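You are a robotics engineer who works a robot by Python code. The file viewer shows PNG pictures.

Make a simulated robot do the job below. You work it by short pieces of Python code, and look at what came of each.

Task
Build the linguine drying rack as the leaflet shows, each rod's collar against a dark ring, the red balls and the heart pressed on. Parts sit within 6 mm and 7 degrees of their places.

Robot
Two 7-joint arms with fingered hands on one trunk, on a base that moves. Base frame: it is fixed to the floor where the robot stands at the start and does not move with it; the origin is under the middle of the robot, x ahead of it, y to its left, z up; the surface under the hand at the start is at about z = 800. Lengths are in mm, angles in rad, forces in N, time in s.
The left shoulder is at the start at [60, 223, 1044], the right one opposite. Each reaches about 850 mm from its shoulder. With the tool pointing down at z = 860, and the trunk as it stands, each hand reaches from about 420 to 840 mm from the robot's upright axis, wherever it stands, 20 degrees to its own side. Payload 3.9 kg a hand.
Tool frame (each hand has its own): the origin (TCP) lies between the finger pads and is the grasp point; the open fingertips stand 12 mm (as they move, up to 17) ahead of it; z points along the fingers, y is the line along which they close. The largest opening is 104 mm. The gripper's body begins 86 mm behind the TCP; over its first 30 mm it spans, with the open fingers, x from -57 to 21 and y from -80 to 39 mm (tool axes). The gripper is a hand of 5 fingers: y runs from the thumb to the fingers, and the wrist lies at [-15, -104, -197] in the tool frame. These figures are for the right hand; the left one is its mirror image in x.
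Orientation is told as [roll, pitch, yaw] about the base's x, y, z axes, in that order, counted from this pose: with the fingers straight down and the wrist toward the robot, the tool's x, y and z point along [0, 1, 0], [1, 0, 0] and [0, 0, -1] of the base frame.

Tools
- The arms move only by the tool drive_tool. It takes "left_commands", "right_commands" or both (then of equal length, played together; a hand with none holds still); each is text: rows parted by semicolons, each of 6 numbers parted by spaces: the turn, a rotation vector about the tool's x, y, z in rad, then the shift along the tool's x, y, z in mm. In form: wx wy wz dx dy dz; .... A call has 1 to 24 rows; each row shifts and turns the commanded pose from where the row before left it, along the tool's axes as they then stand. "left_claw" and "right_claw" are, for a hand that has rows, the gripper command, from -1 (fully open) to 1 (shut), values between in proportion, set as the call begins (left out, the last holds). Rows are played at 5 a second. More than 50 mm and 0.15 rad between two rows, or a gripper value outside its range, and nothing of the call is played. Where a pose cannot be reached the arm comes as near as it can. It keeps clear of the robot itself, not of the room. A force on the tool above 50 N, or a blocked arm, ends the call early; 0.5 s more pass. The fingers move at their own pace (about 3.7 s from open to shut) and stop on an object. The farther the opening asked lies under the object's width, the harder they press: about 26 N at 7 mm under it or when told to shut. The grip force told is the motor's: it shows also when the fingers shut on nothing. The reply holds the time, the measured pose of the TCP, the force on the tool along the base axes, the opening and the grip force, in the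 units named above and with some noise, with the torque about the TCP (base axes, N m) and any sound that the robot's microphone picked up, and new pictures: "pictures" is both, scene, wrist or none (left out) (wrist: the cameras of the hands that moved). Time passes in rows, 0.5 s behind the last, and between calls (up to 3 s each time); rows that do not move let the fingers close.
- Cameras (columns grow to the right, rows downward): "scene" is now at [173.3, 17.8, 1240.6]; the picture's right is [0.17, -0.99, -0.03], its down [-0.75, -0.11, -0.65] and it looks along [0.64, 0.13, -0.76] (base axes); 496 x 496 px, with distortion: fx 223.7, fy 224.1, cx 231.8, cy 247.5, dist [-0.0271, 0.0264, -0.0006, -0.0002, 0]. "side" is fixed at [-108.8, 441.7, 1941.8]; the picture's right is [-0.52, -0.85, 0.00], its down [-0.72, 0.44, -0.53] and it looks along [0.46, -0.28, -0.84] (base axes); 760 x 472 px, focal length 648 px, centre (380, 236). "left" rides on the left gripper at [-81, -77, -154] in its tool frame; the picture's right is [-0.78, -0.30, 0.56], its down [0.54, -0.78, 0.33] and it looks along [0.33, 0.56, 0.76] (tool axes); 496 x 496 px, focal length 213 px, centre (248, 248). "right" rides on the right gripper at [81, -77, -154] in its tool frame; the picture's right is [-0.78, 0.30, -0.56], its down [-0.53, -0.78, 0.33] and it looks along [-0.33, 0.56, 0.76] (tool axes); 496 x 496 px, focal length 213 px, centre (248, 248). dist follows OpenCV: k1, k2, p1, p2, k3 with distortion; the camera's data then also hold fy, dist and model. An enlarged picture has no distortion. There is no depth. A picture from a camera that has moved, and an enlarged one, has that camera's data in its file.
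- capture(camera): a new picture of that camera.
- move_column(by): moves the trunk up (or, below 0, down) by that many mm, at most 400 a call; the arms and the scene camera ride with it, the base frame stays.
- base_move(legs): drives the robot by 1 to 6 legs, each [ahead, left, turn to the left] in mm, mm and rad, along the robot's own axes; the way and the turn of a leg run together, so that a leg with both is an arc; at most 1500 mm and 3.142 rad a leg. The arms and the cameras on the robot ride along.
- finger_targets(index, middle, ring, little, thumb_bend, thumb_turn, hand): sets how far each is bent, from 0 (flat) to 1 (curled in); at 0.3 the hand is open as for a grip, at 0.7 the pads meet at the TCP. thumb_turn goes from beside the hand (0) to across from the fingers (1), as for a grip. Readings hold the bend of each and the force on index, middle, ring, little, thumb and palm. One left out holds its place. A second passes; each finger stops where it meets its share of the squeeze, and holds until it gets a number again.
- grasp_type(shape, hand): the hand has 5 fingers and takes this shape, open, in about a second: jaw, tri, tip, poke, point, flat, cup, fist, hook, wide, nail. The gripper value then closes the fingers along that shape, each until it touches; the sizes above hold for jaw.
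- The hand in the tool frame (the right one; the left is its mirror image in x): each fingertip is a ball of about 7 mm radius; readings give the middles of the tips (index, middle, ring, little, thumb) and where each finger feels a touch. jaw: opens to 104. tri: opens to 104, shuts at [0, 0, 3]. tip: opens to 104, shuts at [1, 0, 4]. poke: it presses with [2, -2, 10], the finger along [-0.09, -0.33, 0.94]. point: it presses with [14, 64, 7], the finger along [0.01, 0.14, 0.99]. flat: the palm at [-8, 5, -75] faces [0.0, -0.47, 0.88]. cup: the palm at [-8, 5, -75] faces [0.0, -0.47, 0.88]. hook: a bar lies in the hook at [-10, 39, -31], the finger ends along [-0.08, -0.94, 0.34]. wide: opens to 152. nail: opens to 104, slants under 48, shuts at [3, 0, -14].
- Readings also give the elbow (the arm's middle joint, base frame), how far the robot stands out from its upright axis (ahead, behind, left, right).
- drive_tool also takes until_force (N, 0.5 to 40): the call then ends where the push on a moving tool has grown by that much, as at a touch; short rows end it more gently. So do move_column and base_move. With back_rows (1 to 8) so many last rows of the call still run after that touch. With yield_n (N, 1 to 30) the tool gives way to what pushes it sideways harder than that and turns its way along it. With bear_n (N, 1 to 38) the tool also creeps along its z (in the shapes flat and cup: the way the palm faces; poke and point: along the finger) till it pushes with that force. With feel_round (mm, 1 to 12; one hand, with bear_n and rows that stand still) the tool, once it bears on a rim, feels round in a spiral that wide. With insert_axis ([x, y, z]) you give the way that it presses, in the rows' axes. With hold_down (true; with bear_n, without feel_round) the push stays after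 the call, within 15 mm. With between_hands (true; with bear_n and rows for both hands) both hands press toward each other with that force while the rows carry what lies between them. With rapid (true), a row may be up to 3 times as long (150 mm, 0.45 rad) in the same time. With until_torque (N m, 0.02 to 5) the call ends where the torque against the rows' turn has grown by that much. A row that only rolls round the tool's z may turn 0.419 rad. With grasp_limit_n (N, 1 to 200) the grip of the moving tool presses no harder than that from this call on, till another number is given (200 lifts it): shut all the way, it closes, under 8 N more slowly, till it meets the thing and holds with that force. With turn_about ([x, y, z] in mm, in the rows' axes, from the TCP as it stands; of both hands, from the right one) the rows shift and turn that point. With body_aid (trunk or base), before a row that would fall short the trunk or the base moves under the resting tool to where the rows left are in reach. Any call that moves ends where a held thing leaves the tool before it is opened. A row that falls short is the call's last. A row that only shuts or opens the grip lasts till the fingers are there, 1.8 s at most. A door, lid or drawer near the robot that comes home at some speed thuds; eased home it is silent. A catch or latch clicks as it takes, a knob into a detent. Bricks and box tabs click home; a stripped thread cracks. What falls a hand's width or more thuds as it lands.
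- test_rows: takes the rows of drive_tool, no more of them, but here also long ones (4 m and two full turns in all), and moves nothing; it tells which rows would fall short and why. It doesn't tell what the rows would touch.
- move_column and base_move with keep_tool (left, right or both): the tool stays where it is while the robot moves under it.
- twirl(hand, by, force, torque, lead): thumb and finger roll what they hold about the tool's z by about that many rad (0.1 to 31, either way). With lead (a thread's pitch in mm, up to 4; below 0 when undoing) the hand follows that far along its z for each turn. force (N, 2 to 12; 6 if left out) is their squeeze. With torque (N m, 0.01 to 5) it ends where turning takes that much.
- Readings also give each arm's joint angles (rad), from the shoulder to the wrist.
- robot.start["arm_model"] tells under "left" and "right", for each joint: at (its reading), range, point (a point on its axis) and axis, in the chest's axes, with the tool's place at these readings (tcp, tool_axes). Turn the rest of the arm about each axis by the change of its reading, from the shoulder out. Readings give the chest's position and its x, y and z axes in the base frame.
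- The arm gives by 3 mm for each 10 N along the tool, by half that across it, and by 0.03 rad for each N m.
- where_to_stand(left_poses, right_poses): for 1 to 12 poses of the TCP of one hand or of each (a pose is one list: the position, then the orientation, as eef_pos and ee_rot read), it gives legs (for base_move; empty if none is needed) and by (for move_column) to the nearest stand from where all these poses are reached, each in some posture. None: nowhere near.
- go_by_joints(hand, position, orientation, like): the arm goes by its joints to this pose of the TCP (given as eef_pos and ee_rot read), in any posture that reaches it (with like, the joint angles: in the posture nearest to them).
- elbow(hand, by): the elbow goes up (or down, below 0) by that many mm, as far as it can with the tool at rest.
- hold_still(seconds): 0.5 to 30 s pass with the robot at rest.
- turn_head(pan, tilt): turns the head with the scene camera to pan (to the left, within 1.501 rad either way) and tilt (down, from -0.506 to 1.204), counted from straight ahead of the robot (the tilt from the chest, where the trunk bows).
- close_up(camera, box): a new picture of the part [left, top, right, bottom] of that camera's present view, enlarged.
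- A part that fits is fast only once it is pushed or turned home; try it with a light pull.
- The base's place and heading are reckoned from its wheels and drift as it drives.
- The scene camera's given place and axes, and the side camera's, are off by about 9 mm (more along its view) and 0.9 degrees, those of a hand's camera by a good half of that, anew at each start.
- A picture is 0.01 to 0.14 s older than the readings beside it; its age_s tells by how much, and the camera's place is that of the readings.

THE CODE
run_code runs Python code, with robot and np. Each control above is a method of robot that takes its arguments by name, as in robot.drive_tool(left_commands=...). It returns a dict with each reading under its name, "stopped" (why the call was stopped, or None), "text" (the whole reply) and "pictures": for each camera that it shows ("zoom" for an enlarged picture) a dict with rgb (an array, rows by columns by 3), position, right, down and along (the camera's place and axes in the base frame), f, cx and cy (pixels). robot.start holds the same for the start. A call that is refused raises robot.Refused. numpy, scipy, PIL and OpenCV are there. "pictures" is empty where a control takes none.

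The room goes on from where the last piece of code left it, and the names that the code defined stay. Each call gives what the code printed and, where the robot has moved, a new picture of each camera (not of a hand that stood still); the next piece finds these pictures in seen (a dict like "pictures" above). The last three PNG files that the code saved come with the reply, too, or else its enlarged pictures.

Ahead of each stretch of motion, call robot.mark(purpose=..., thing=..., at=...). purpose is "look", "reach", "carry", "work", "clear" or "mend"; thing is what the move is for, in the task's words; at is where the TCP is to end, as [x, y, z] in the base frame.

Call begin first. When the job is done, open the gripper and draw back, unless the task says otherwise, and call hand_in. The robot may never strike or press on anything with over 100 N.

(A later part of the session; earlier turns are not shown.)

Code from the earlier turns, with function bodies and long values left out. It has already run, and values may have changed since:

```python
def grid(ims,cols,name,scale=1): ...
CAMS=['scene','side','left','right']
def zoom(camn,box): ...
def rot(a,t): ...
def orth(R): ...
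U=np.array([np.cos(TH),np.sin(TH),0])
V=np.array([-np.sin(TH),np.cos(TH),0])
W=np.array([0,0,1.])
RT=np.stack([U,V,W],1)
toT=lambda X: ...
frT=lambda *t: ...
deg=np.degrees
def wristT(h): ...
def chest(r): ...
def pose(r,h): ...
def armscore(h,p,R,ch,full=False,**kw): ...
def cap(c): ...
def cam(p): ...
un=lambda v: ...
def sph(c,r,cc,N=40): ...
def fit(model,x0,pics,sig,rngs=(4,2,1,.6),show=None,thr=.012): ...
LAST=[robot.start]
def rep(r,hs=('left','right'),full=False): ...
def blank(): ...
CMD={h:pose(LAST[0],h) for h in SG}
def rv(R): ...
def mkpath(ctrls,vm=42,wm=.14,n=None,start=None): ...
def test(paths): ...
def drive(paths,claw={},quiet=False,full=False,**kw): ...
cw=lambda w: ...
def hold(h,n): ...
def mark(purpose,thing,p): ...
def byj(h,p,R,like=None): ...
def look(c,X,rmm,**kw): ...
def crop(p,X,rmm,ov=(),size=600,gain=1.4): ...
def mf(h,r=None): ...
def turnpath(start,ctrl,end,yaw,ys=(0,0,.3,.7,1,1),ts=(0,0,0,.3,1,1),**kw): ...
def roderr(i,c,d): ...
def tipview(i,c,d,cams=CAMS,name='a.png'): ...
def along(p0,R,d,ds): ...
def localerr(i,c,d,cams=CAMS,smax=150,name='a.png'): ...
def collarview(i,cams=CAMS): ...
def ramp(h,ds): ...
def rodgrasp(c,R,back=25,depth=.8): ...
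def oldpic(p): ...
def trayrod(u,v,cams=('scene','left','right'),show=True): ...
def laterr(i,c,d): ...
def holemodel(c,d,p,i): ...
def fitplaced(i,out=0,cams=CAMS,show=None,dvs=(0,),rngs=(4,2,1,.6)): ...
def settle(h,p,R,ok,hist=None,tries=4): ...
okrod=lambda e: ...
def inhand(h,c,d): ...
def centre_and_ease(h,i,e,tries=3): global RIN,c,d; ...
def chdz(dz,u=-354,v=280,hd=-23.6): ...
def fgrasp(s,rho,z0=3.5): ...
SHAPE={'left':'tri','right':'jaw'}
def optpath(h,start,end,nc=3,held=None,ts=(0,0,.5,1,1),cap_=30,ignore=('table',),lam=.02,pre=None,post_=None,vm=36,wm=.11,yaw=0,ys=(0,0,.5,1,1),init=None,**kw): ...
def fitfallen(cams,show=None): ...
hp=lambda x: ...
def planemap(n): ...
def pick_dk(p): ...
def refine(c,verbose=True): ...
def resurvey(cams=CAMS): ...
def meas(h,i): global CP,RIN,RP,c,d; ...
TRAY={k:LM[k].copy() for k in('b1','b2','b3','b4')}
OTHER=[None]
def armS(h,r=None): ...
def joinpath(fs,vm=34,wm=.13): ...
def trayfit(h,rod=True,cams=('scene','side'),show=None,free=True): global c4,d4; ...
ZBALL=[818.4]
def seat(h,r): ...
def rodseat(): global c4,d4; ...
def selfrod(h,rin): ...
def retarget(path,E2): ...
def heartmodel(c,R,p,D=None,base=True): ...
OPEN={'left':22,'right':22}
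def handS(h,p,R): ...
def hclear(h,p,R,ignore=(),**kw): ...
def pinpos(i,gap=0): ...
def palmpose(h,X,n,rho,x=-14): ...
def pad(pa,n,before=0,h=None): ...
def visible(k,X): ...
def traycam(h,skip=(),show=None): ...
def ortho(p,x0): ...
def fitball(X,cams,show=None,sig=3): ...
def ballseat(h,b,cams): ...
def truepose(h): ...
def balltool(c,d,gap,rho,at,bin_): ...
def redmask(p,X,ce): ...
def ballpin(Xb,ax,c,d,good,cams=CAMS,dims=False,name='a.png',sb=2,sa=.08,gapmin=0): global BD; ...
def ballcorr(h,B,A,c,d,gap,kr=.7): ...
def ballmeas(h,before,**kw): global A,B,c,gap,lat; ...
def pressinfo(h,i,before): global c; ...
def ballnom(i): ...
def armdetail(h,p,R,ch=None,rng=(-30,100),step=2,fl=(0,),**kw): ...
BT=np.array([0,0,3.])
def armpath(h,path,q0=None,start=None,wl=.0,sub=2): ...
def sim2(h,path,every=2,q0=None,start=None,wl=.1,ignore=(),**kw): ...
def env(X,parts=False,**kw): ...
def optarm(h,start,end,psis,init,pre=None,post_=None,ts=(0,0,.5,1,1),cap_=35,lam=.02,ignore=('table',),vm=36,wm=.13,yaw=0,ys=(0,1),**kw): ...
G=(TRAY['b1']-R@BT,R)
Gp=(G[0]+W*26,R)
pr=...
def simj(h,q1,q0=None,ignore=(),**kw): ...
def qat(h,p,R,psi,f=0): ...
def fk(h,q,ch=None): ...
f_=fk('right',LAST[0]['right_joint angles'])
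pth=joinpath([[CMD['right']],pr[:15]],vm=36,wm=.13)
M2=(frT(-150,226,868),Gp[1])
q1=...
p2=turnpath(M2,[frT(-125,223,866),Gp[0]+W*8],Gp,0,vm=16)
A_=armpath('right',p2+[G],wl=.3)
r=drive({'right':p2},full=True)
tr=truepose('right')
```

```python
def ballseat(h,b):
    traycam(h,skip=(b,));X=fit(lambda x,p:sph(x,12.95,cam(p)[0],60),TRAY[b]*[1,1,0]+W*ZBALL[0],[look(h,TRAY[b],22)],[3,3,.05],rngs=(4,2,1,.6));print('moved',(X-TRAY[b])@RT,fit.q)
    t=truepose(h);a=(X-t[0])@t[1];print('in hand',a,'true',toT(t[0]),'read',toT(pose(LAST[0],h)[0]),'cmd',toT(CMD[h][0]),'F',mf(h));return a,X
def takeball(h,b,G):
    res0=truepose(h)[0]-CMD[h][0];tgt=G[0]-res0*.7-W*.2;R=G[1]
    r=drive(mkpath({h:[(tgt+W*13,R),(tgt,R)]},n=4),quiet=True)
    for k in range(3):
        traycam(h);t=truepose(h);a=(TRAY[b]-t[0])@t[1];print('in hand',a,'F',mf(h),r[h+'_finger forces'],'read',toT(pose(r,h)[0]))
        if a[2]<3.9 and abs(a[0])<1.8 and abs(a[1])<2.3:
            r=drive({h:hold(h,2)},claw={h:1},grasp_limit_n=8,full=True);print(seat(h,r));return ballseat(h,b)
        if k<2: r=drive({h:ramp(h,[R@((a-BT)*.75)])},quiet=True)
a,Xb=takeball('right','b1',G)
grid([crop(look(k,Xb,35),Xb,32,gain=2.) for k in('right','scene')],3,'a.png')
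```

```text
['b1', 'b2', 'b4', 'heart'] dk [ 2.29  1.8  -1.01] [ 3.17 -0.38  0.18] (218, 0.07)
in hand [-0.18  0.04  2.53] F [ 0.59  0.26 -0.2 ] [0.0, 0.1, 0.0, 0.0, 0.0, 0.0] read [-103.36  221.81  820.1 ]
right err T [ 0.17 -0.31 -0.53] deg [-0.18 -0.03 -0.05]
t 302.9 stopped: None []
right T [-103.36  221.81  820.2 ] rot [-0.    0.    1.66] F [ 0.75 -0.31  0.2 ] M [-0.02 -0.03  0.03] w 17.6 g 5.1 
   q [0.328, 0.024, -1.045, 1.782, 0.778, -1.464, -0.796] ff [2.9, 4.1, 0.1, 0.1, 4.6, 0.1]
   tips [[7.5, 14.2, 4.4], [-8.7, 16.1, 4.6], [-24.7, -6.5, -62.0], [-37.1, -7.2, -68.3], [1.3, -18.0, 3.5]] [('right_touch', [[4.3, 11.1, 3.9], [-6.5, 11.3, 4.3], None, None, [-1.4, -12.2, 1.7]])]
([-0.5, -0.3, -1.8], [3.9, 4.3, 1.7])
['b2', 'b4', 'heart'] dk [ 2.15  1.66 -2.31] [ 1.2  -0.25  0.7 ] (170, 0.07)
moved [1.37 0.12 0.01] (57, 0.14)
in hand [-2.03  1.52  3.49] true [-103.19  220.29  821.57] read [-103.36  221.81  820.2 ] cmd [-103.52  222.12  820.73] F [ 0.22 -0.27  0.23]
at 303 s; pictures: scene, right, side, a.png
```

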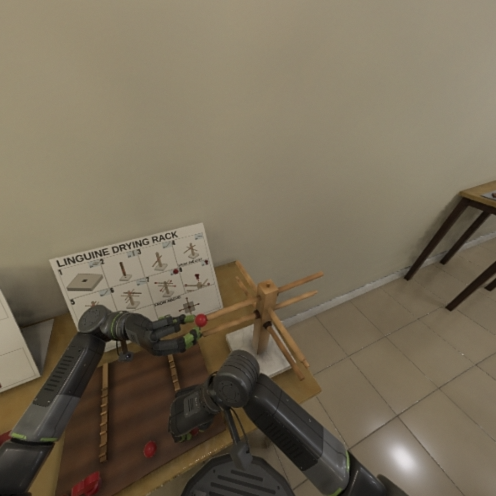

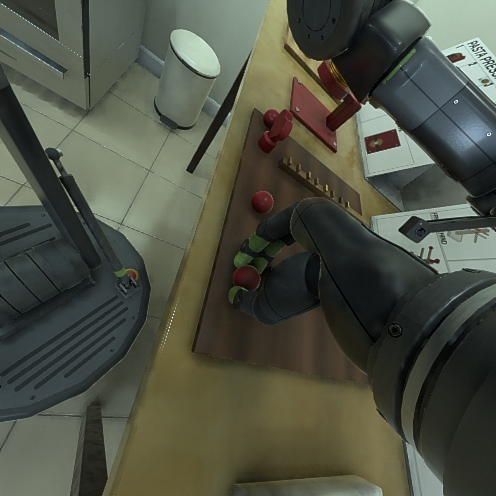

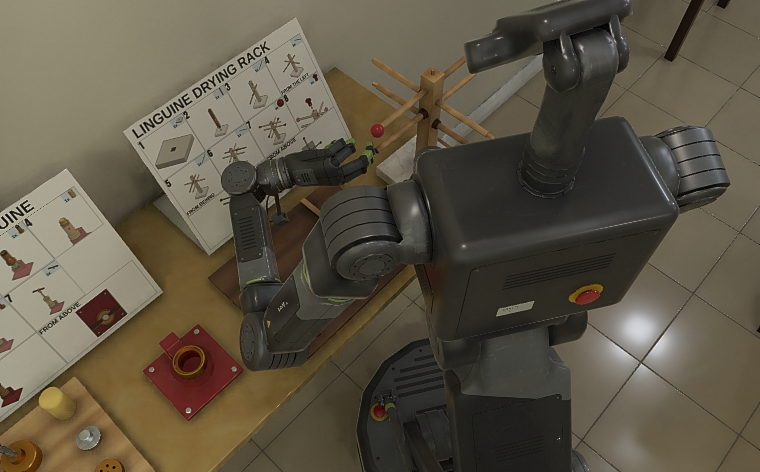

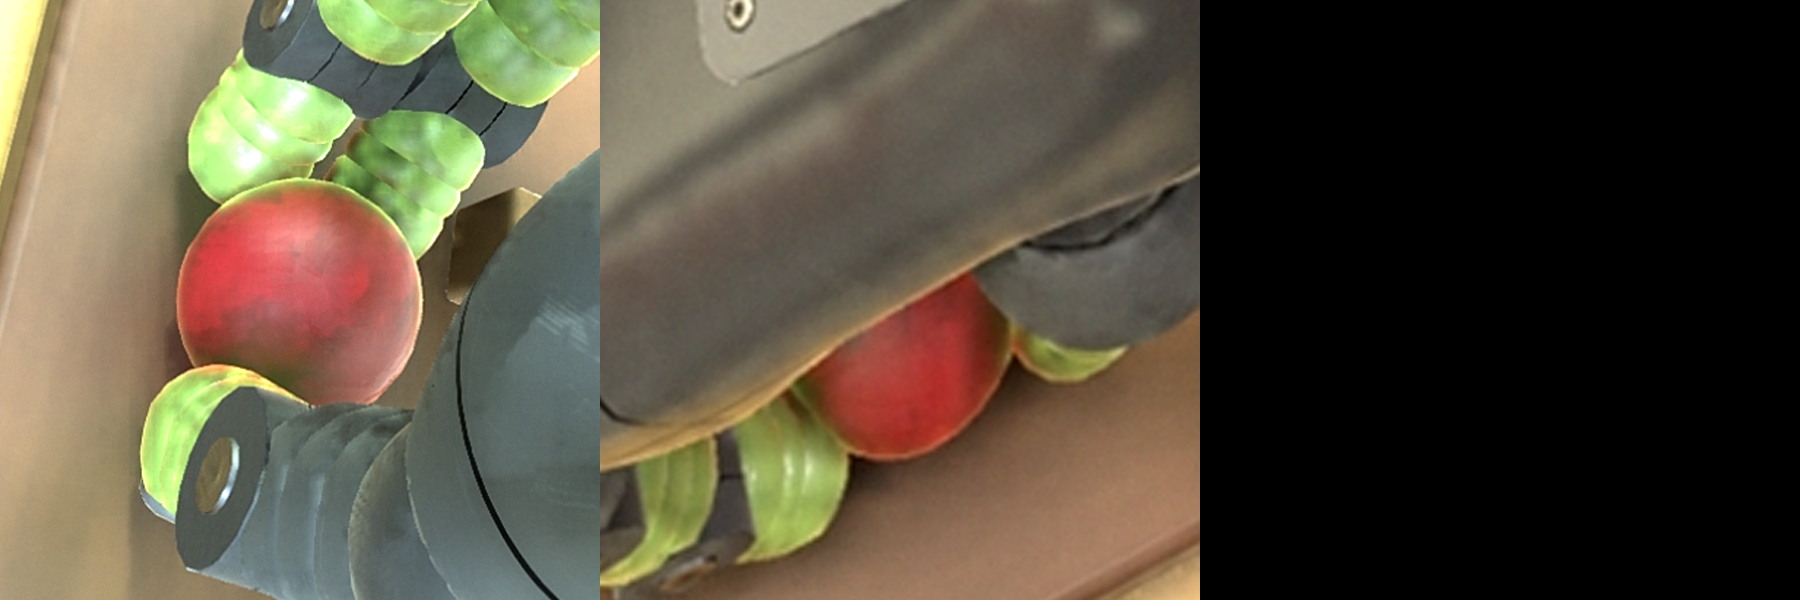

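```python
BOXR=[191,225,291,325];h='right'
tr=truepose(h);AT=tr[1].T@-W;A_=zoom(h,BOXR)['rgb'].copy()
mark('carry','red ball',pinpos(1)[0])
r=drive({h:ramp(h,[W*0,W*1.5,W*4,W*7])},full=True);print(seat(h,r))
TRAY.pop('b1');traycam(h);resurvey(('scene','side'));Xb=fitball(Xb+W*7,(h,'scene'));tr=truepose(h);BIN=(Xb-tr[0])@tr[1];print('in hand',BIN)
B_=zoom(h,BOXR)['rgb'].copy();grid([A_,B_,np.clip(128+(B_.astype(float)-A_)*4,0,255).astype(np.uint8)],3,'a.png',1.3)
OPEN[h]=17;ch=chest(LAST[0]);c,d=fitplaced(1,0,cams=('scene','side'),dvs=(0,1.5))
for rho in range(-140,41,20):
    p,R=balltool(c,d,14,rho,AT,BIN);sc,q=armscore(h,p,R,ch);print(rho,round(sc),q,'wrist',toT(p+R@wristT(h)).round(),'cam',toT(p+R@[81,-77,-154]).round(),hclear(h,p-d*26,R,ignore=('rod2',)),'turn %.0f'%deg(np.linalg.norm(rv(R.T@CMD[h][1]))))
```

```text
right err T [-0.79  0.37 -0.33] deg [-0.18 -0.03 -0.05]
t 304.1 stopped: None []
right T [-104.31  222.48  827.4 ] rot [-0.    0.    1.66] F [-0.62  0.38 -0.5 ] M [ 0.01 -0.01  0.01] w 17.4 g 6.1 
   q [0.335, 0.019, -1.042, 1.796, 0.782, -1.48, -0.782] ff [3.0, 4.2, 0.0, 0.0, 4.6, 0.1]
   tips [[7.5, 14.2, 4.4], [-8.1, 16.2, 4.6], [-25.4, -6.1, -64.8], [-36.1, -5.7, -70.9], [1.3, -18.0, 3.5]] [('right_touch', [[5.0, 11.1, 4.0], [-6.6, 11.5, 4.0], None, None, [-1.6, -12.7, 1.7]])]
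([-0.4, -0.6, -1.8], [4.0, 4.0, 1.7])
['b2', 'b4', 'heart'] dk [ 1.81  1.21 -2.76] [ 1.41 -0.65  1.88] (170, 0.07)
ball [-100.92  221.2   825.15] (90, 0.2)
in hand [-1.94  1.48  3.76]
rod 2 out -1.0 centre [-0.18 -0.29] tip off [-2.37 -1.85] (258, 0.23)
-140 -100 None wrist [ -60. -374.  914.] cam [-116. -331.  997.] (np.float64(29.02904960490102), 'rod4') turn 95
-120 10 [ 0.89  0.14  0.4   0.37  1.56 -1.93 -0.66] wrist [ -88. -374.  939.] cam [-112. -332. 1036.] (np.float64(33.53598293142343), 'rod4') turn 101
-100 67 [ 0.75  0.38 -0.39  0.74  2.23 -1.56 -0.28] wrist [-104. -374.  972.] cam [ -94. -332. 1072.] (np.float64(37.890132805887546), 'rod4') turn 110
-80 88 [ 0.79  0.53 -0.63  0.91  2.27 -1.41  0.07] wrist [-109. -375. 1008.] cam [ -65. -333. 1099.] (np.float64(43.653162778242326), 'rod4') turn 121
-60 93 [ 0.89  0.61 -0.82  0.98  2.24 -1.37  0.42] wrist [-101. -375. 1045.] cam [ -29. -333. 1115.] (np.float64(39.001573335549814), 'rod4') turn 133
-40 87 [ 1.05  0.63 -1.06  0.95  2.24 -1.43  0.72] wrist [ -80. -376. 1076.] cam [  11. -334. 1117.] (np.float64(33.46611916980421), 'rod4') turn 146
-20 79 [ 1.38  0.58 -1.72  0.83 -0.53  1.47 -2.28] wrist [ -51. -376. 1098.] cam [  49. -334. 1106.] (np.float64(29.831006695232766), 'rod4') turn 159
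0 40 [ 1.42  0.41 -1.82  0.57 -0.55  1.72 -2.06] wrist [ -16. -377. 1109.] cam [  81. -334. 1082.] (np.float64(29.01932180187702), 'rod4') turn 173
20 -100 None wrist [  21. -377. 1107.] cam [ 102. -333. 1049.] (np.float64(31.268247467499286), 'rod4') turn 173
40 -100 None wrist [  55. -377. 1092.] cam [ 112. -333. 1010.] (np.float64(35.950019324700335), 'rod4') turn 159
at 304 s; pictures: scene, right, side, a.png
```

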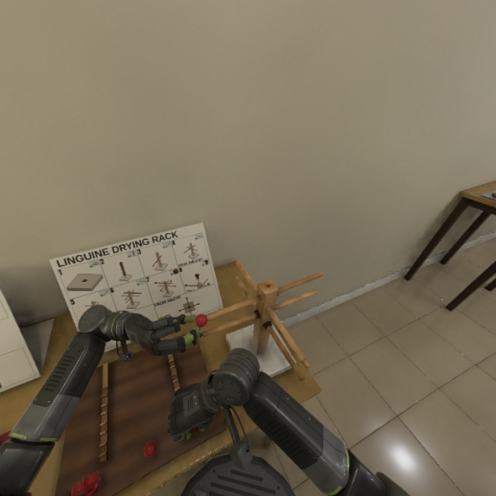

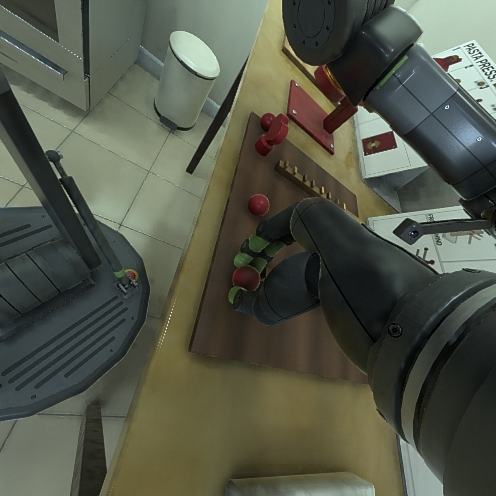

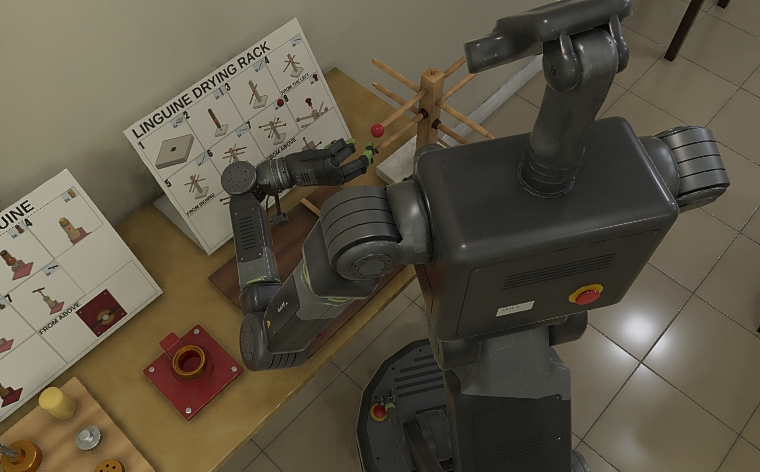

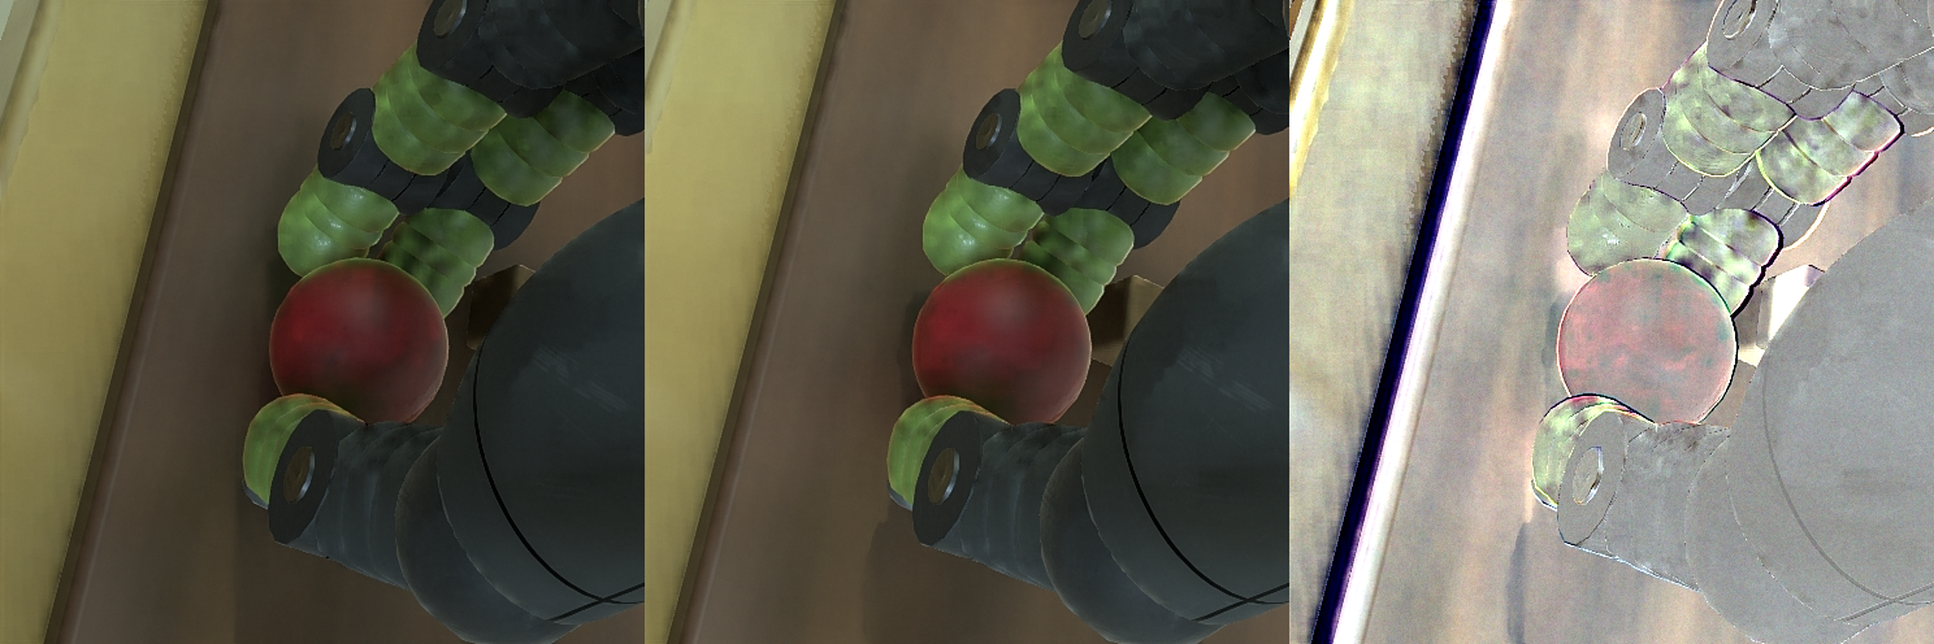

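```python
import inspect
ims=[cap(k)['rgb'] for k in ['scene','left','right']]
from PIL import Image
Image.fromarray(np.concatenate(ims,1)).save('a.png')
Image.fromarray(cap('side')['rgb']).save('b.png')
print(AT,BIN,toT(c),d@RT,h,OPEN,SHAPE,list(TRAY))
rep(LAST[0],full=True)
```

```text
[0. 0. 1.] [-1.94  1.48  3.76] [  -0.07   15.11 1007.97] [-0.01 -1.   -0.01] right {'left': 34, 'right': 17} {'left': 'tri', 'right': 'tri'} ['b2', 'b4']
t 304.1 stopped: None []
left T [  31.21  161.25 1007.  ] rot [ 1.56 -0.35 -2.87] F [-0.38 -0.62  0.  ] M [0.   0.01 0.  ] w 36.0 g 0.1 
   q [-0.021, 0.482, 0.084, 1.754, 2.258, -1.557, -2.676] ff [0.0, 0.1, 0.0, 0.1, 0.0, 0.0]
   tips [[-8.8, 24.4, 4.4], [9.7, 24.7, 3.6], [24.5, -7.4, -55.6], [37.0, -8.9, -62.1], [0.2, -26.3, 3.2]] []
right T [-104.31  222.48  827.4 ] rot [-0.    0.    1.66] F [-0.62  0.38 -0.5 ] M [ 0.01 -0.01  0.01] w 17.4 g 6.1 
   q [0.335, 0.019, -1.042, 1.796, 0.782, -1.48, -0.782] ff [3.0, 4.2, 0.0, 0.0, 4.6, 0.1]
   tips [[7.5, 14.2, 4.4], [-8.1, 16.2, 4.6], [-25.4, -6.1, -64.8], [-36.1, -5.7, -70.9], [1.3, -18.0, 3.5]] [('right_touch', [[5.0, 11.1, 4.0], [-6.6, 11.5, 4.0], None, None, [-1.6, -12.7, 1.7]])]
at 304 s; pictures: a.png, b.png
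```

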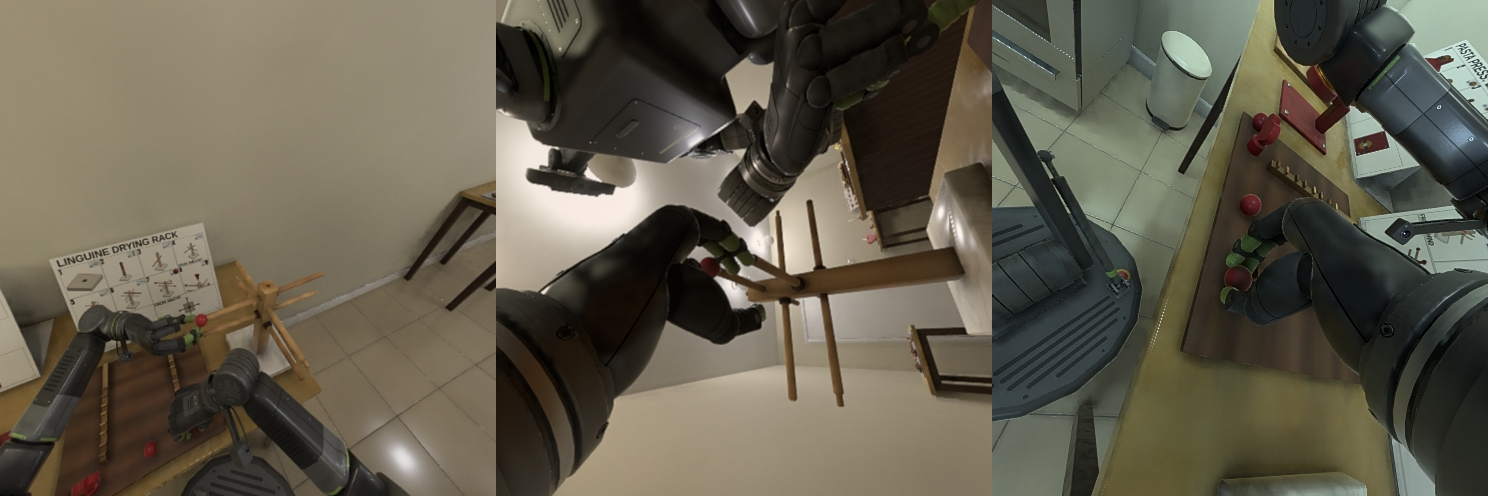

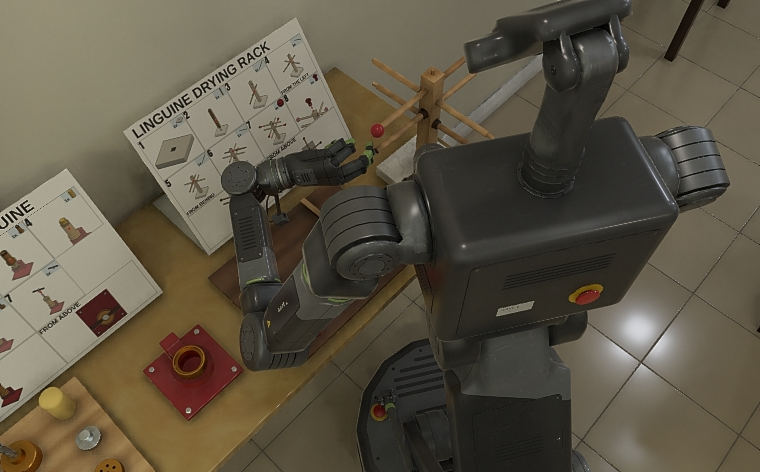

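```python
OTHER[0]=armS('left')
E=balltool(c,d,14,-80,AT,BIN);print(toT(E[0]),(RT.T@E[1]).round(2))
armdetail(h,*E,balls=[3])
print(deg(rv(E[1]@CMD[h][1].T))@RT)
```

```text
[  -2.43 -178.15 1007.68] [[ 0.17  0.98  0.01]
 [-0.01 -0.    1.  ]
 [ 0.98 -0.17  0.01]]
  psi -30 [ 0.8  -0.03  0.67  0.91  1.   -2.    0.11] jm 0.00 rod3 100 self 163 [-260. -113. 1025.]
  psi -20 [ 0.76  0.04  0.51  0.91  1.17 -1.93  0.15] jm 0.08 rod3 120 self 164 [-277. -123. 1017.]
  psi -10 [ 0.73  0.1   0.36  0.91  1.33 -1.86  0.18] jm 0.15 rod3 140 self 168 [-294. -135. 1012.]
  psi 0 [ 0.71  0.17  0.2   0.91  1.49 -1.78  0.19] jm 0.23 rod3 160 self 176 [-310. -148. 1010.]
  psi 10 [ 0.7   0.25  0.04  0.91  1.64 -1.7   0.19] jm 0.31 rod3 180 self 186 [-325. -162. 1012.]
  psi 20 [ 0.7   0.32 -0.12  0.91  1.8  -1.62  0.18] jm 0.39 rod2 194 self 199 [-339. -177. 1017.]
  psi 30 [ 0.71  0.39 -0.28  0.91  1.95 -1.54  0.15] jm 0.46 rod2 197 self 213 [-351. -193. 1025.]
  psi 40 [ 0.74  0.46 -0.45  0.91  2.11 -1.47  0.12] jm 0.54 rod2 200 self 228 [-360. -208. 1036.]
  psi 50 [ 0.79  0.53 -0.63  0.91  2.27 -1.41  0.07] jm 0.59 rod2 201 self 242 [-367. -222. 1050.]
  psi 60 [ 0.84  0.58 -0.82  0.91  2.44 -1.35  0.01] jm 0.42 rod2 202 self 255 [-372. -235. 1066.]
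  psi 70 [ 0.91  0.63 -1.01  0.91  2.61 -1.3  -0.05] jm 0.25 rod2 202 self 267 [-373. -247. 1083.]
  psi 80 [ 1.    0.66 -1.22  0.91  2.79 -1.27 -0.13] jm 0.08 rod2 202 self 276 [-372. -256. 1102.]
[ 70.06  69.66 -69.17]
at 304 s; pictures: none, as the robot has not moved
```

```python
path=optarm(h,CMD[h],E,[21,20,25,35,40],[frT(np.array(x,float)) for x in [(-190,230,1000),(-200,50,1150),(-80,-250,1100)]],pre=RT@np.array([-45,4,40.]),post_=RT@np.array([0,-70,0.]),balls=[3],ts=(0,0,.4,1,1),ignore=('table','tray'))
print(len(path));sim2(h,path,wl=.3,balls=[3],ignore=('table',));test({h:path})
```

```text
ctrl [[-372.0, 104.0, 1098.0], [192.0, 24.0, 1152.0], [-376.0, -25.0, 1115.0]]
23
0 [-116.  221.  840.] [ 0.35  0.04 -1.06  1.85  0.8  -1.49 -0.73] psi 22 jm 0.45 arm rod3 37 self 47 hand rail 25 
2 [-153.  200.  893.] [ 0.39  0.14 -1.03  2.08  0.92 -1.58 -0.54] psi 26 jm 0.43 arm rod3 24 self 46 hand rod3 47 
4 [-168.  167.  952.] [ 0.49  0.23 -0.93  2.21  1.15 -1.61 -0.35] psi 32 jm 0.30 arm rod3 33 self 59 hand rod3 54 
6 [-164.  128. 1008.] [ 0.61  0.33 -0.79  2.21  1.43 -1.58 -0.2 ] psi 38 jm 0.30 arm rod3 70 self 97 hand rod3 60 
8 [-149.   82. 1053.] [ 0.68  0.43 -0.66  2.11  1.69 -1.54 -0.1 ] psi 40 jm 0.40 arm rod3 117 self 150 hand rod3 41 
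10 [-134.   39. 1079.] [ 0.7   0.52 -0.57  1.99  1.86 -1.5  -0.05] psi 42 jm 0.51 arm rod4 132 self 198 hand rod3 31 
12 [-125.   -5. 1088.] [ 0.67  0.6  -0.51  1.87  1.99 -1.47  0.  ] psi 45 jm 0.54 arm rod4 135 self 227 hand rod3 31 
14 [-119.  -51. 1085.] [ 0.61  0.67 -0.46  1.74  2.1  -1.45  0.04] psi 47 jm 0.56 arm rod4 156 self 254 hand rod4 41 
16 [-108. -101. 1069.] [ 0.57  0.7  -0.43  1.58  2.18 -1.44  0.08] psi 49 jm 0.56 arm rod4 187 self 259 hand rod4 42 
18 [ -79. -153. 1043.] [ 0.61  0.67 -0.45  1.31  2.22 -1.46  0.1 ] psi 49 jm 0.55 arm rod4 218 self 255 hand rod4 32 
20 [ -27. -188. 1016.] [ 0.74  0.55 -0.51  0.97  2.2  -1.48  0.09] psi 46 jm 0.53 arm rod2 222 self 242 hand rod2 27 
22 [  -2. -178. 1008.] [ 0.76  0.49 -0.54  0.91  2.19 -1.44  0.1 ] psi 45 jm 0.57 arm rod2 201 self 235 hand rod2 19 
every row is in reach
right fingertips at the last pose, as now bent (base frame): [[660.0, -269.0, 1013.0], [659.0, -268.0, 997.0], [653.0, -342.0, 983.0], [652.0, -347.0, 972.0], [629.0, -279.0, 1012.0]]
at 304 s; pictures: scene, side
```

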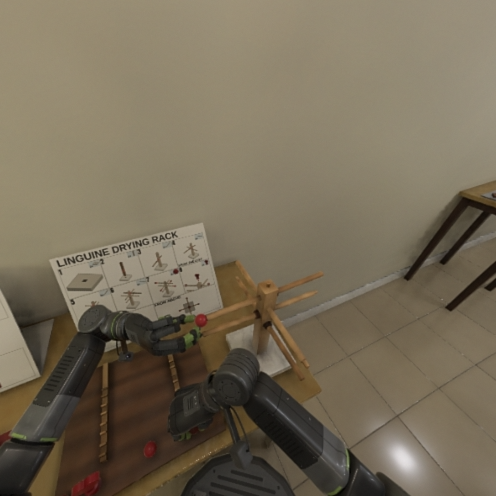

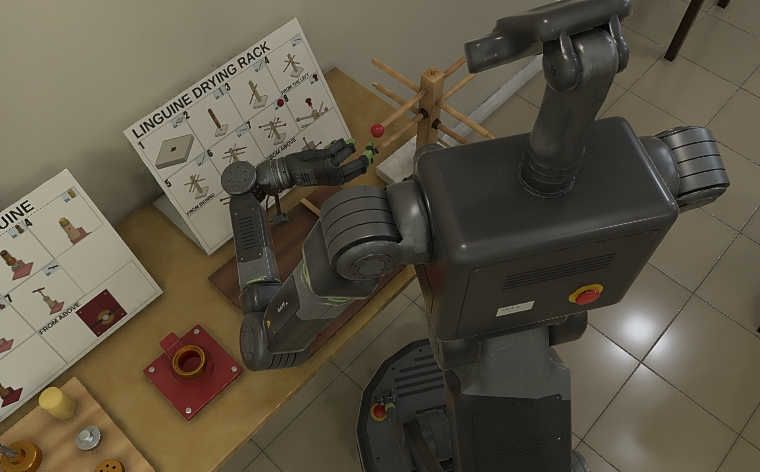

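```python
mark('carry','red ball',ballnom(1)[0]-E[1]@BIN)
r=drive({h:path},full=True);print(seat(h,r))
GOOD={k:refine(k,False) for k in CAMS};print(GOOD)
c,d=fitplaced(1,0,['scene','right','left','side'])
t=truepose(h);print('true',toT(t[0]));Xb=t[0]+t[1]@BIN
B,A,c,gap,lat=ballpin(Xb,t[1]@AT,c,d,GOOD);print('in hand',(B-t[0])@t[1],A@t[1])
```

```text
right err T [ 0.14 -1.55  0.62] deg [-0.27  0.03  0.21]
t 309.1 stopped: None []
right T [  -2.29 -179.7  1008.3 ] rot [1.58 0.17 0.26] F [ 0.7  -0.09 -0.9 ] M [-0.01 -0.01 -0.01] w 18.7 g 7.6 
   q [0.703, 0.368, -0.206, 0.922, 1.887, -1.581, 0.169] ff [3.8, 5.6, 0.0, 0.0, 6.6, 0.1]
   tips [[7.5, 14.2, 4.4], [-7.6, 15.5, 4.2], [-24.8, -3.6, -64.9], [-36.4, -4.9, -70.9], [0.0, -17.4, 2.1]] [('right_touch', [[5.4, 10.8, 3.6], [-6.4, 12.1, 4.3], None, None, [-2.2, -11.4, 1.4]])]
([-0.8, 0.1, -0.7], [3.6, 4.3, 1.4])
{'scene': True, 'side': True, 'left': True, 'right': True}
rod 2 out -1.2 centre [-0.31 -0.02] tip off [-3.1  -0.13] (465, 0.22)
true [  -2.09 -179.12 1007.42]
gap 17.5 mouth off axis [ 0.19 -0.   -1.44] tilt [ 2.59 -0.03 -0.72] (420, 0.11) cam shifts [-0.04  0.02  0.09  0.22 -0.43  0.19  0.34  0.  ]
in hand [-2.22  0.67  1.7 ] [0.04 0.02 1.  ]
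at 309 s; pictures: scene, right, side, a.png
```

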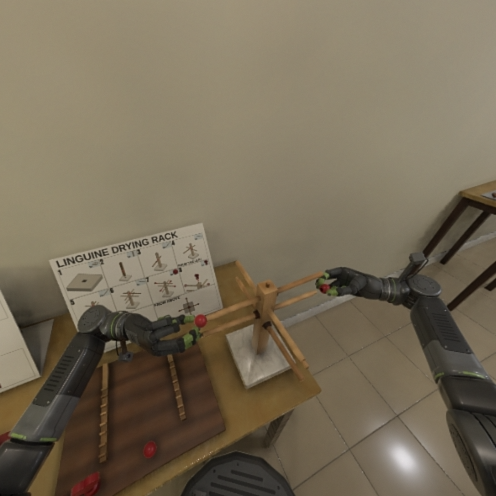

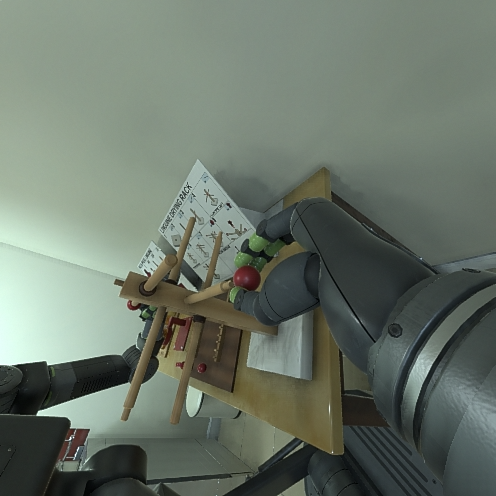

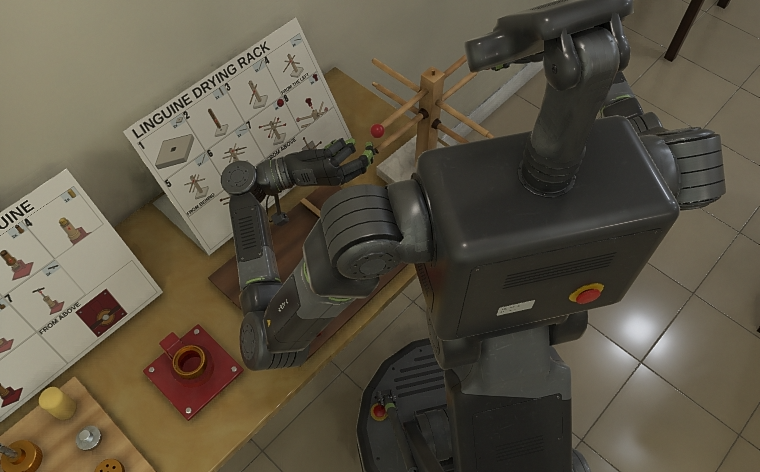

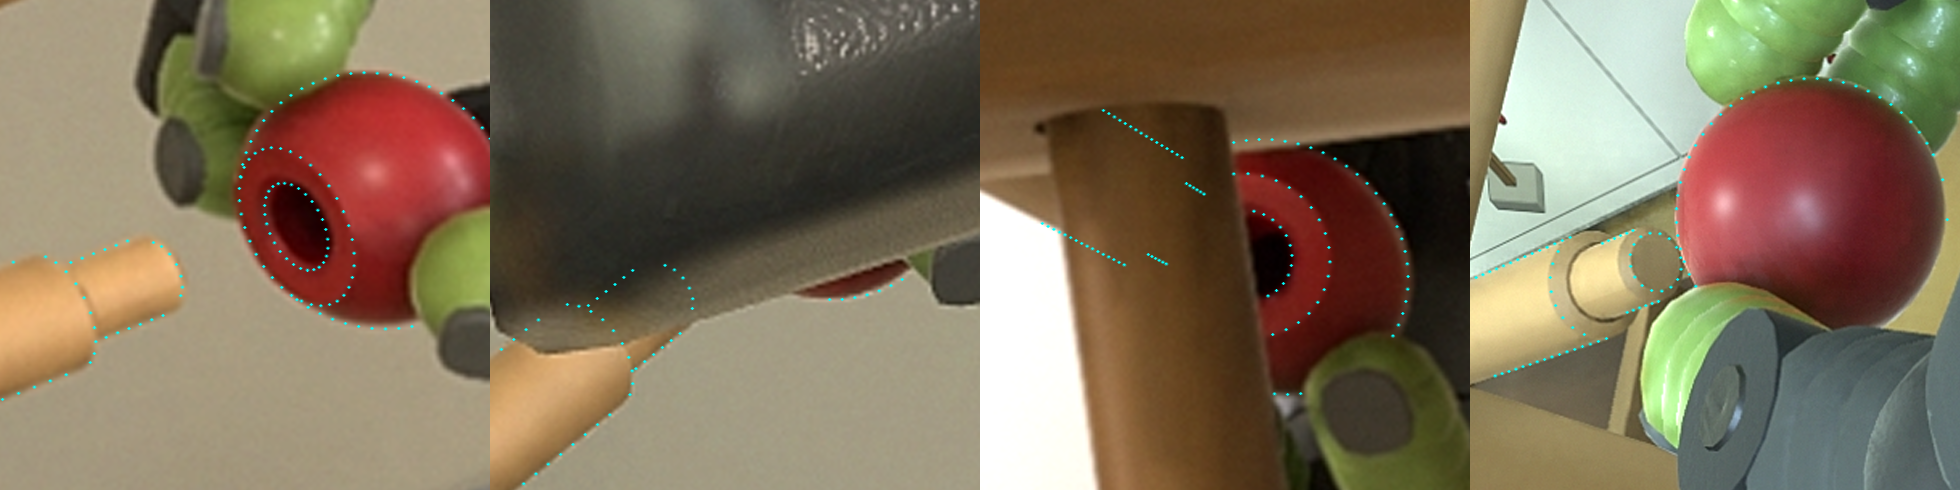

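```python
before=CMD[h];E=ballcorr(h,B,A,c,d,2.5)
r=drive(mkpath({h:[E]},n=4),full=True);print(seat(h,r))
ballmeas(h,before);t=truepose(h);print('in hand',(B-t[0])@t[1],A@t[1])
```

```text
right err T [-0.04 -0.48 -0.38] deg [ 0.02  0.24 -0.14]
t 311.0 stopped: None []
right T [  -2.41 -163.61 1009.1 ] rot [1.55 0.18 0.26] F [-0.16  0.56 -1.  ] M [-0.02 -0.01 -0.02] w 18.4 g 8.0 
   q [0.663, 0.368, -0.211, 1.025, 1.868, -1.543, 0.209] ff [3.2, 5.4, 0.0, 0.0, 6.2, 0.0]
   tips [[7.5, 14.2, 4.4], [-9.3, 16.6, 4.6], [-24.8, -3.6, -64.9], [-36.4, -4.9, -70.9], [-0.1, -17.6, 3.3]] [('right_touch', [[4.2, 10.9, 2.7], [-6.2, 11.2, 2.7], None, None, [-1.5, -11.6, 2.0]])]
([-1.7, -1.9, -1.3], [2.7, 2.7, 2.0])
gap 0.5 mouth off axis [-1.12  0.01  0.61] tilt [ 0.44 -0.   -1.34] (342, 0.13) cam shifts [-0.02 -0.12 -0.02  0.13 -0.14 -0.07  0.14 -0.03]
in hand [-2.04  0.59  1.87] [0.03 0.03 1.  ]
at 311 s; pictures: scene, right, side, a.png
```

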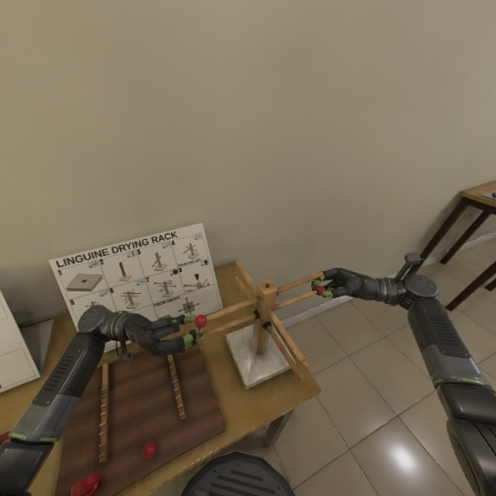

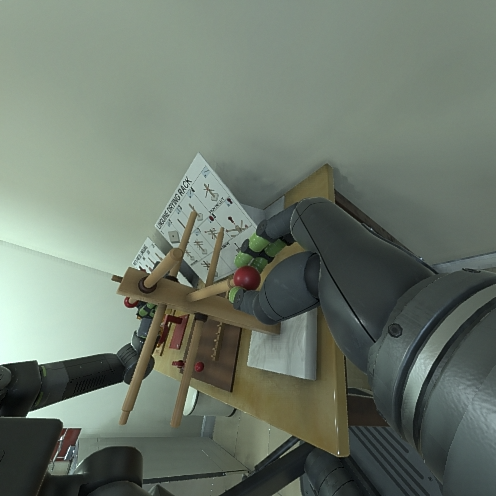

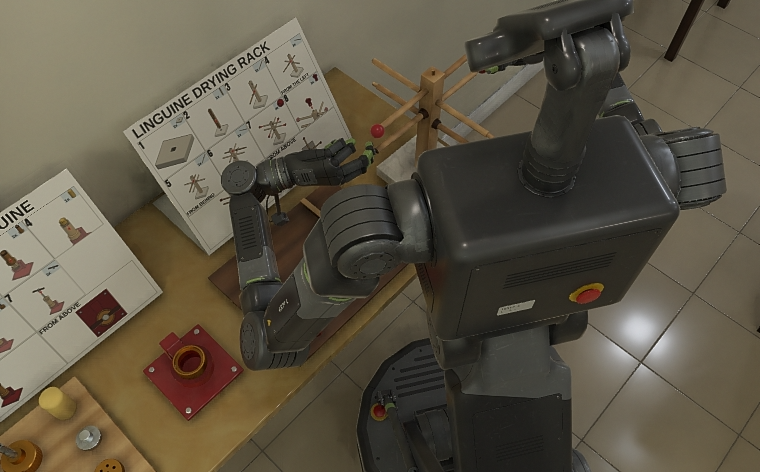

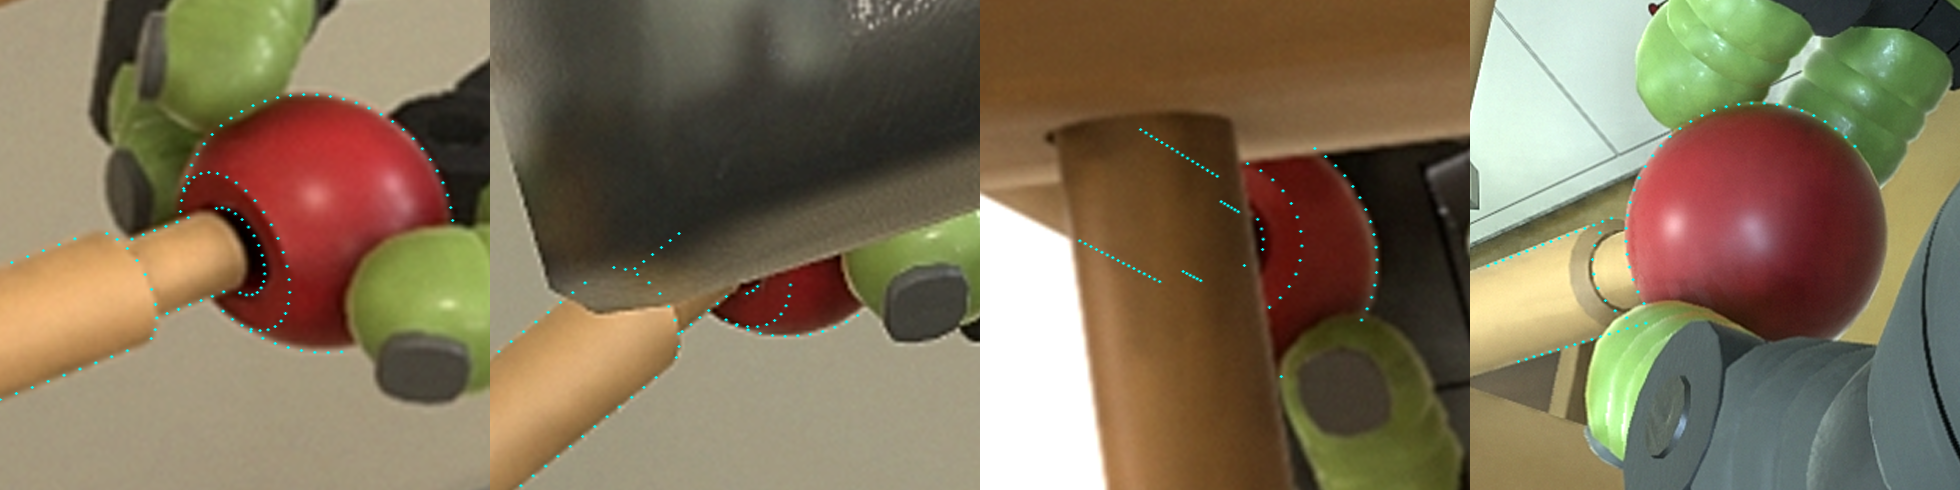

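```python
before=CMD[h];l=-lat*np.array([1,1,.7])
r=drive({h:ramp(h,[l*.8,l-d*1,l-d*2.3,l-d*3.6,l-d*5])},until_force=4,full=True);print(seat(h,r),'left F',mf('left'),r['left_finger forces'])
pressinfo(h,1,before)
```

```text
right err T [ 0.03 -1.97 -0.56] deg [ 0.02  0.24 -0.25]
t 312.4 stopped: None []
right T [  -1.15 -160.12 1008.5 ] rot [1.55 0.18 0.26] F [-0.63 -2.32 -0.3 ] M [-0.02 -0.01  0.01] w 18.0 g 7.9 
   q [0.656, 0.363, -0.213, 1.037, 1.864, -1.534, 0.216] ff [2.7, 5.4, 0.0, 0.0, 6.6, 0.0]
   tips [[7.5, 13.2, 3.1], [-9.3, 16.6, 4.6], [-24.8, -3.6, -64.9], [-36.4, -4.9, -70.9], [-0.3, -17.7, 3.4]] [('right_touch', [[3.9, 9.8, 2.2], [-7.0, 11.6, 3.4], None, None, [-0.9, -11.9, 2.7]])]
([-0.9, -1.2, -0.7], [2.2, 3.4, 2.7]) left F [0.42 1.96 0.3 ] [3.2, 0.0, 0.1, 0.0, 0.1, 0.0]
gap -1.3 mouth off axis [ 0.47 -0.   -0.73] tilt [ 2.84 -0.03  1.02] (331, 0.12) cam shifts [-0.   -0.03  0.03  0.12 -0.07  0.1   0.04  0.01]
ball [   0.43 -156.88 1003.84] (52, 0.11)
in hand [-3.93  1.71  3.13] out -0.8 ([-0.9, -1.2, -0.7], [2.2, 3.4, 2.7])
at 312 s; pictures: scene, right, side, a.png
```

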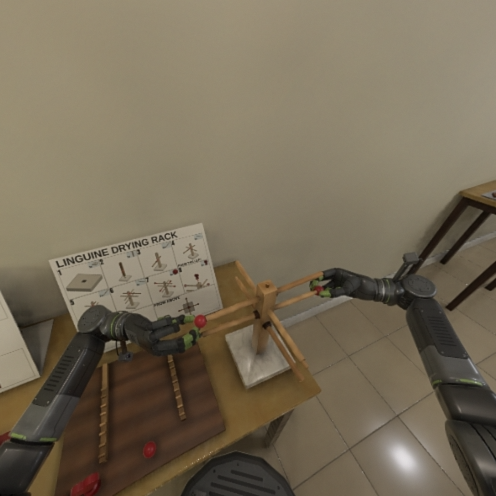

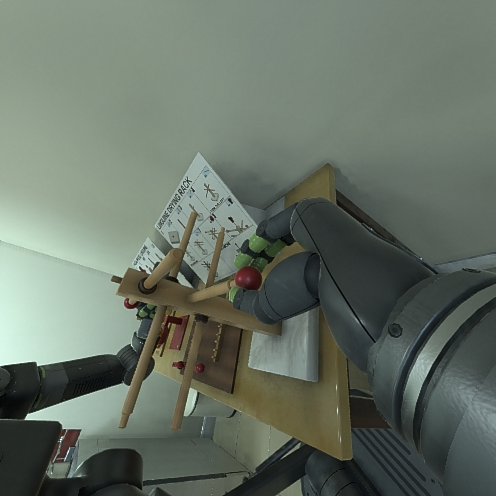

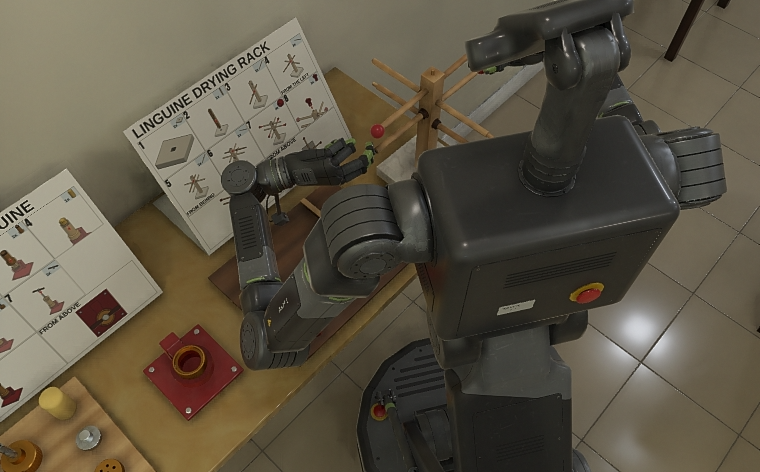

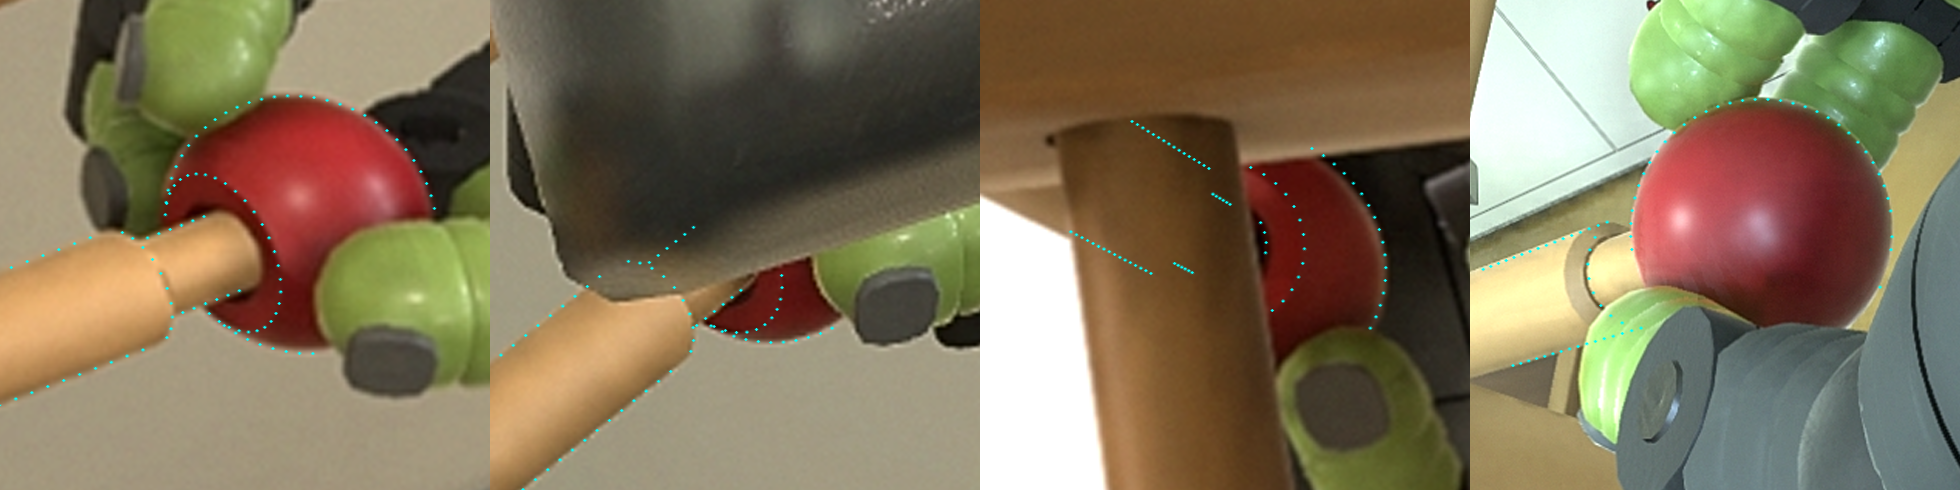

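```python
before=CMD[h];E=ballcorr(h,B,A,c,d,gap,kr=.6);E=(E[0]+W*.15,E[1]);print((E[0]-before[0])@RT)
r=drive(mkpath({h:[E]},n=2),full=True);print(seat(h,r),'left F',mf('left'),r['left_finger forces'])
pressinfo(h,1,before)
```

```text
[-0.56  0.1   1.14]
right err T [-0.44 -1.28 -1.4 ] deg [ 0.15  0.06 -0.11]
t 313.1 stopped: None []
right T [  -2.18 -159.32 1008.8 ] rot [1.52 0.18 0.25] F [ 1.57 -3.01  0.  ] M [0.01 0.02 0.06] w 17.5 g 7.6 
   q [0.648, 0.374, -0.215, 1.073, 1.848, -1.517, 0.225] ff [2.1, 6.3, 0.0, 0.1, 7.1, 0.1]
   tips [[8.9, 13.3, 3.9], [-9.3, 16.6, 4.6], [-24.8, -3.6, -64.9], [-36.4, -4.9, -70.9], [-0.3, -17.7, 3.4]] [('right_touch', [[4.1, 10.2, 4.4], [-7.8, 11.4, 2.2], None, None, [-0.6, -11.9, 3.1]])]
([0.5, -2.4, -0.3], [4.4, 2.2, 3.1]) left F [ 0.16  4.82 -0.2 ] [4.1, 0.0, 0.0, 0.0, 0.1, 0.0]
gap -1.2 mouth off axis [ 0.58 -0.01 -0.7 ] tilt [ 2.26 -0.03  1.41] (319, 0.13) cam shifts [-0.07 -0.1   0.04  0.09 -0.03 -0.11  0.06 -0.08]
ball [   0.51 -157.14 1004.31] (55, 0.1)
in hand [-3.88  2.19  3.03] out -1.0 ([0.5, -2.4, -0.3], [4.4, 2.2, 3.1])
at 313 s; pictures: scene, side, a.png
```

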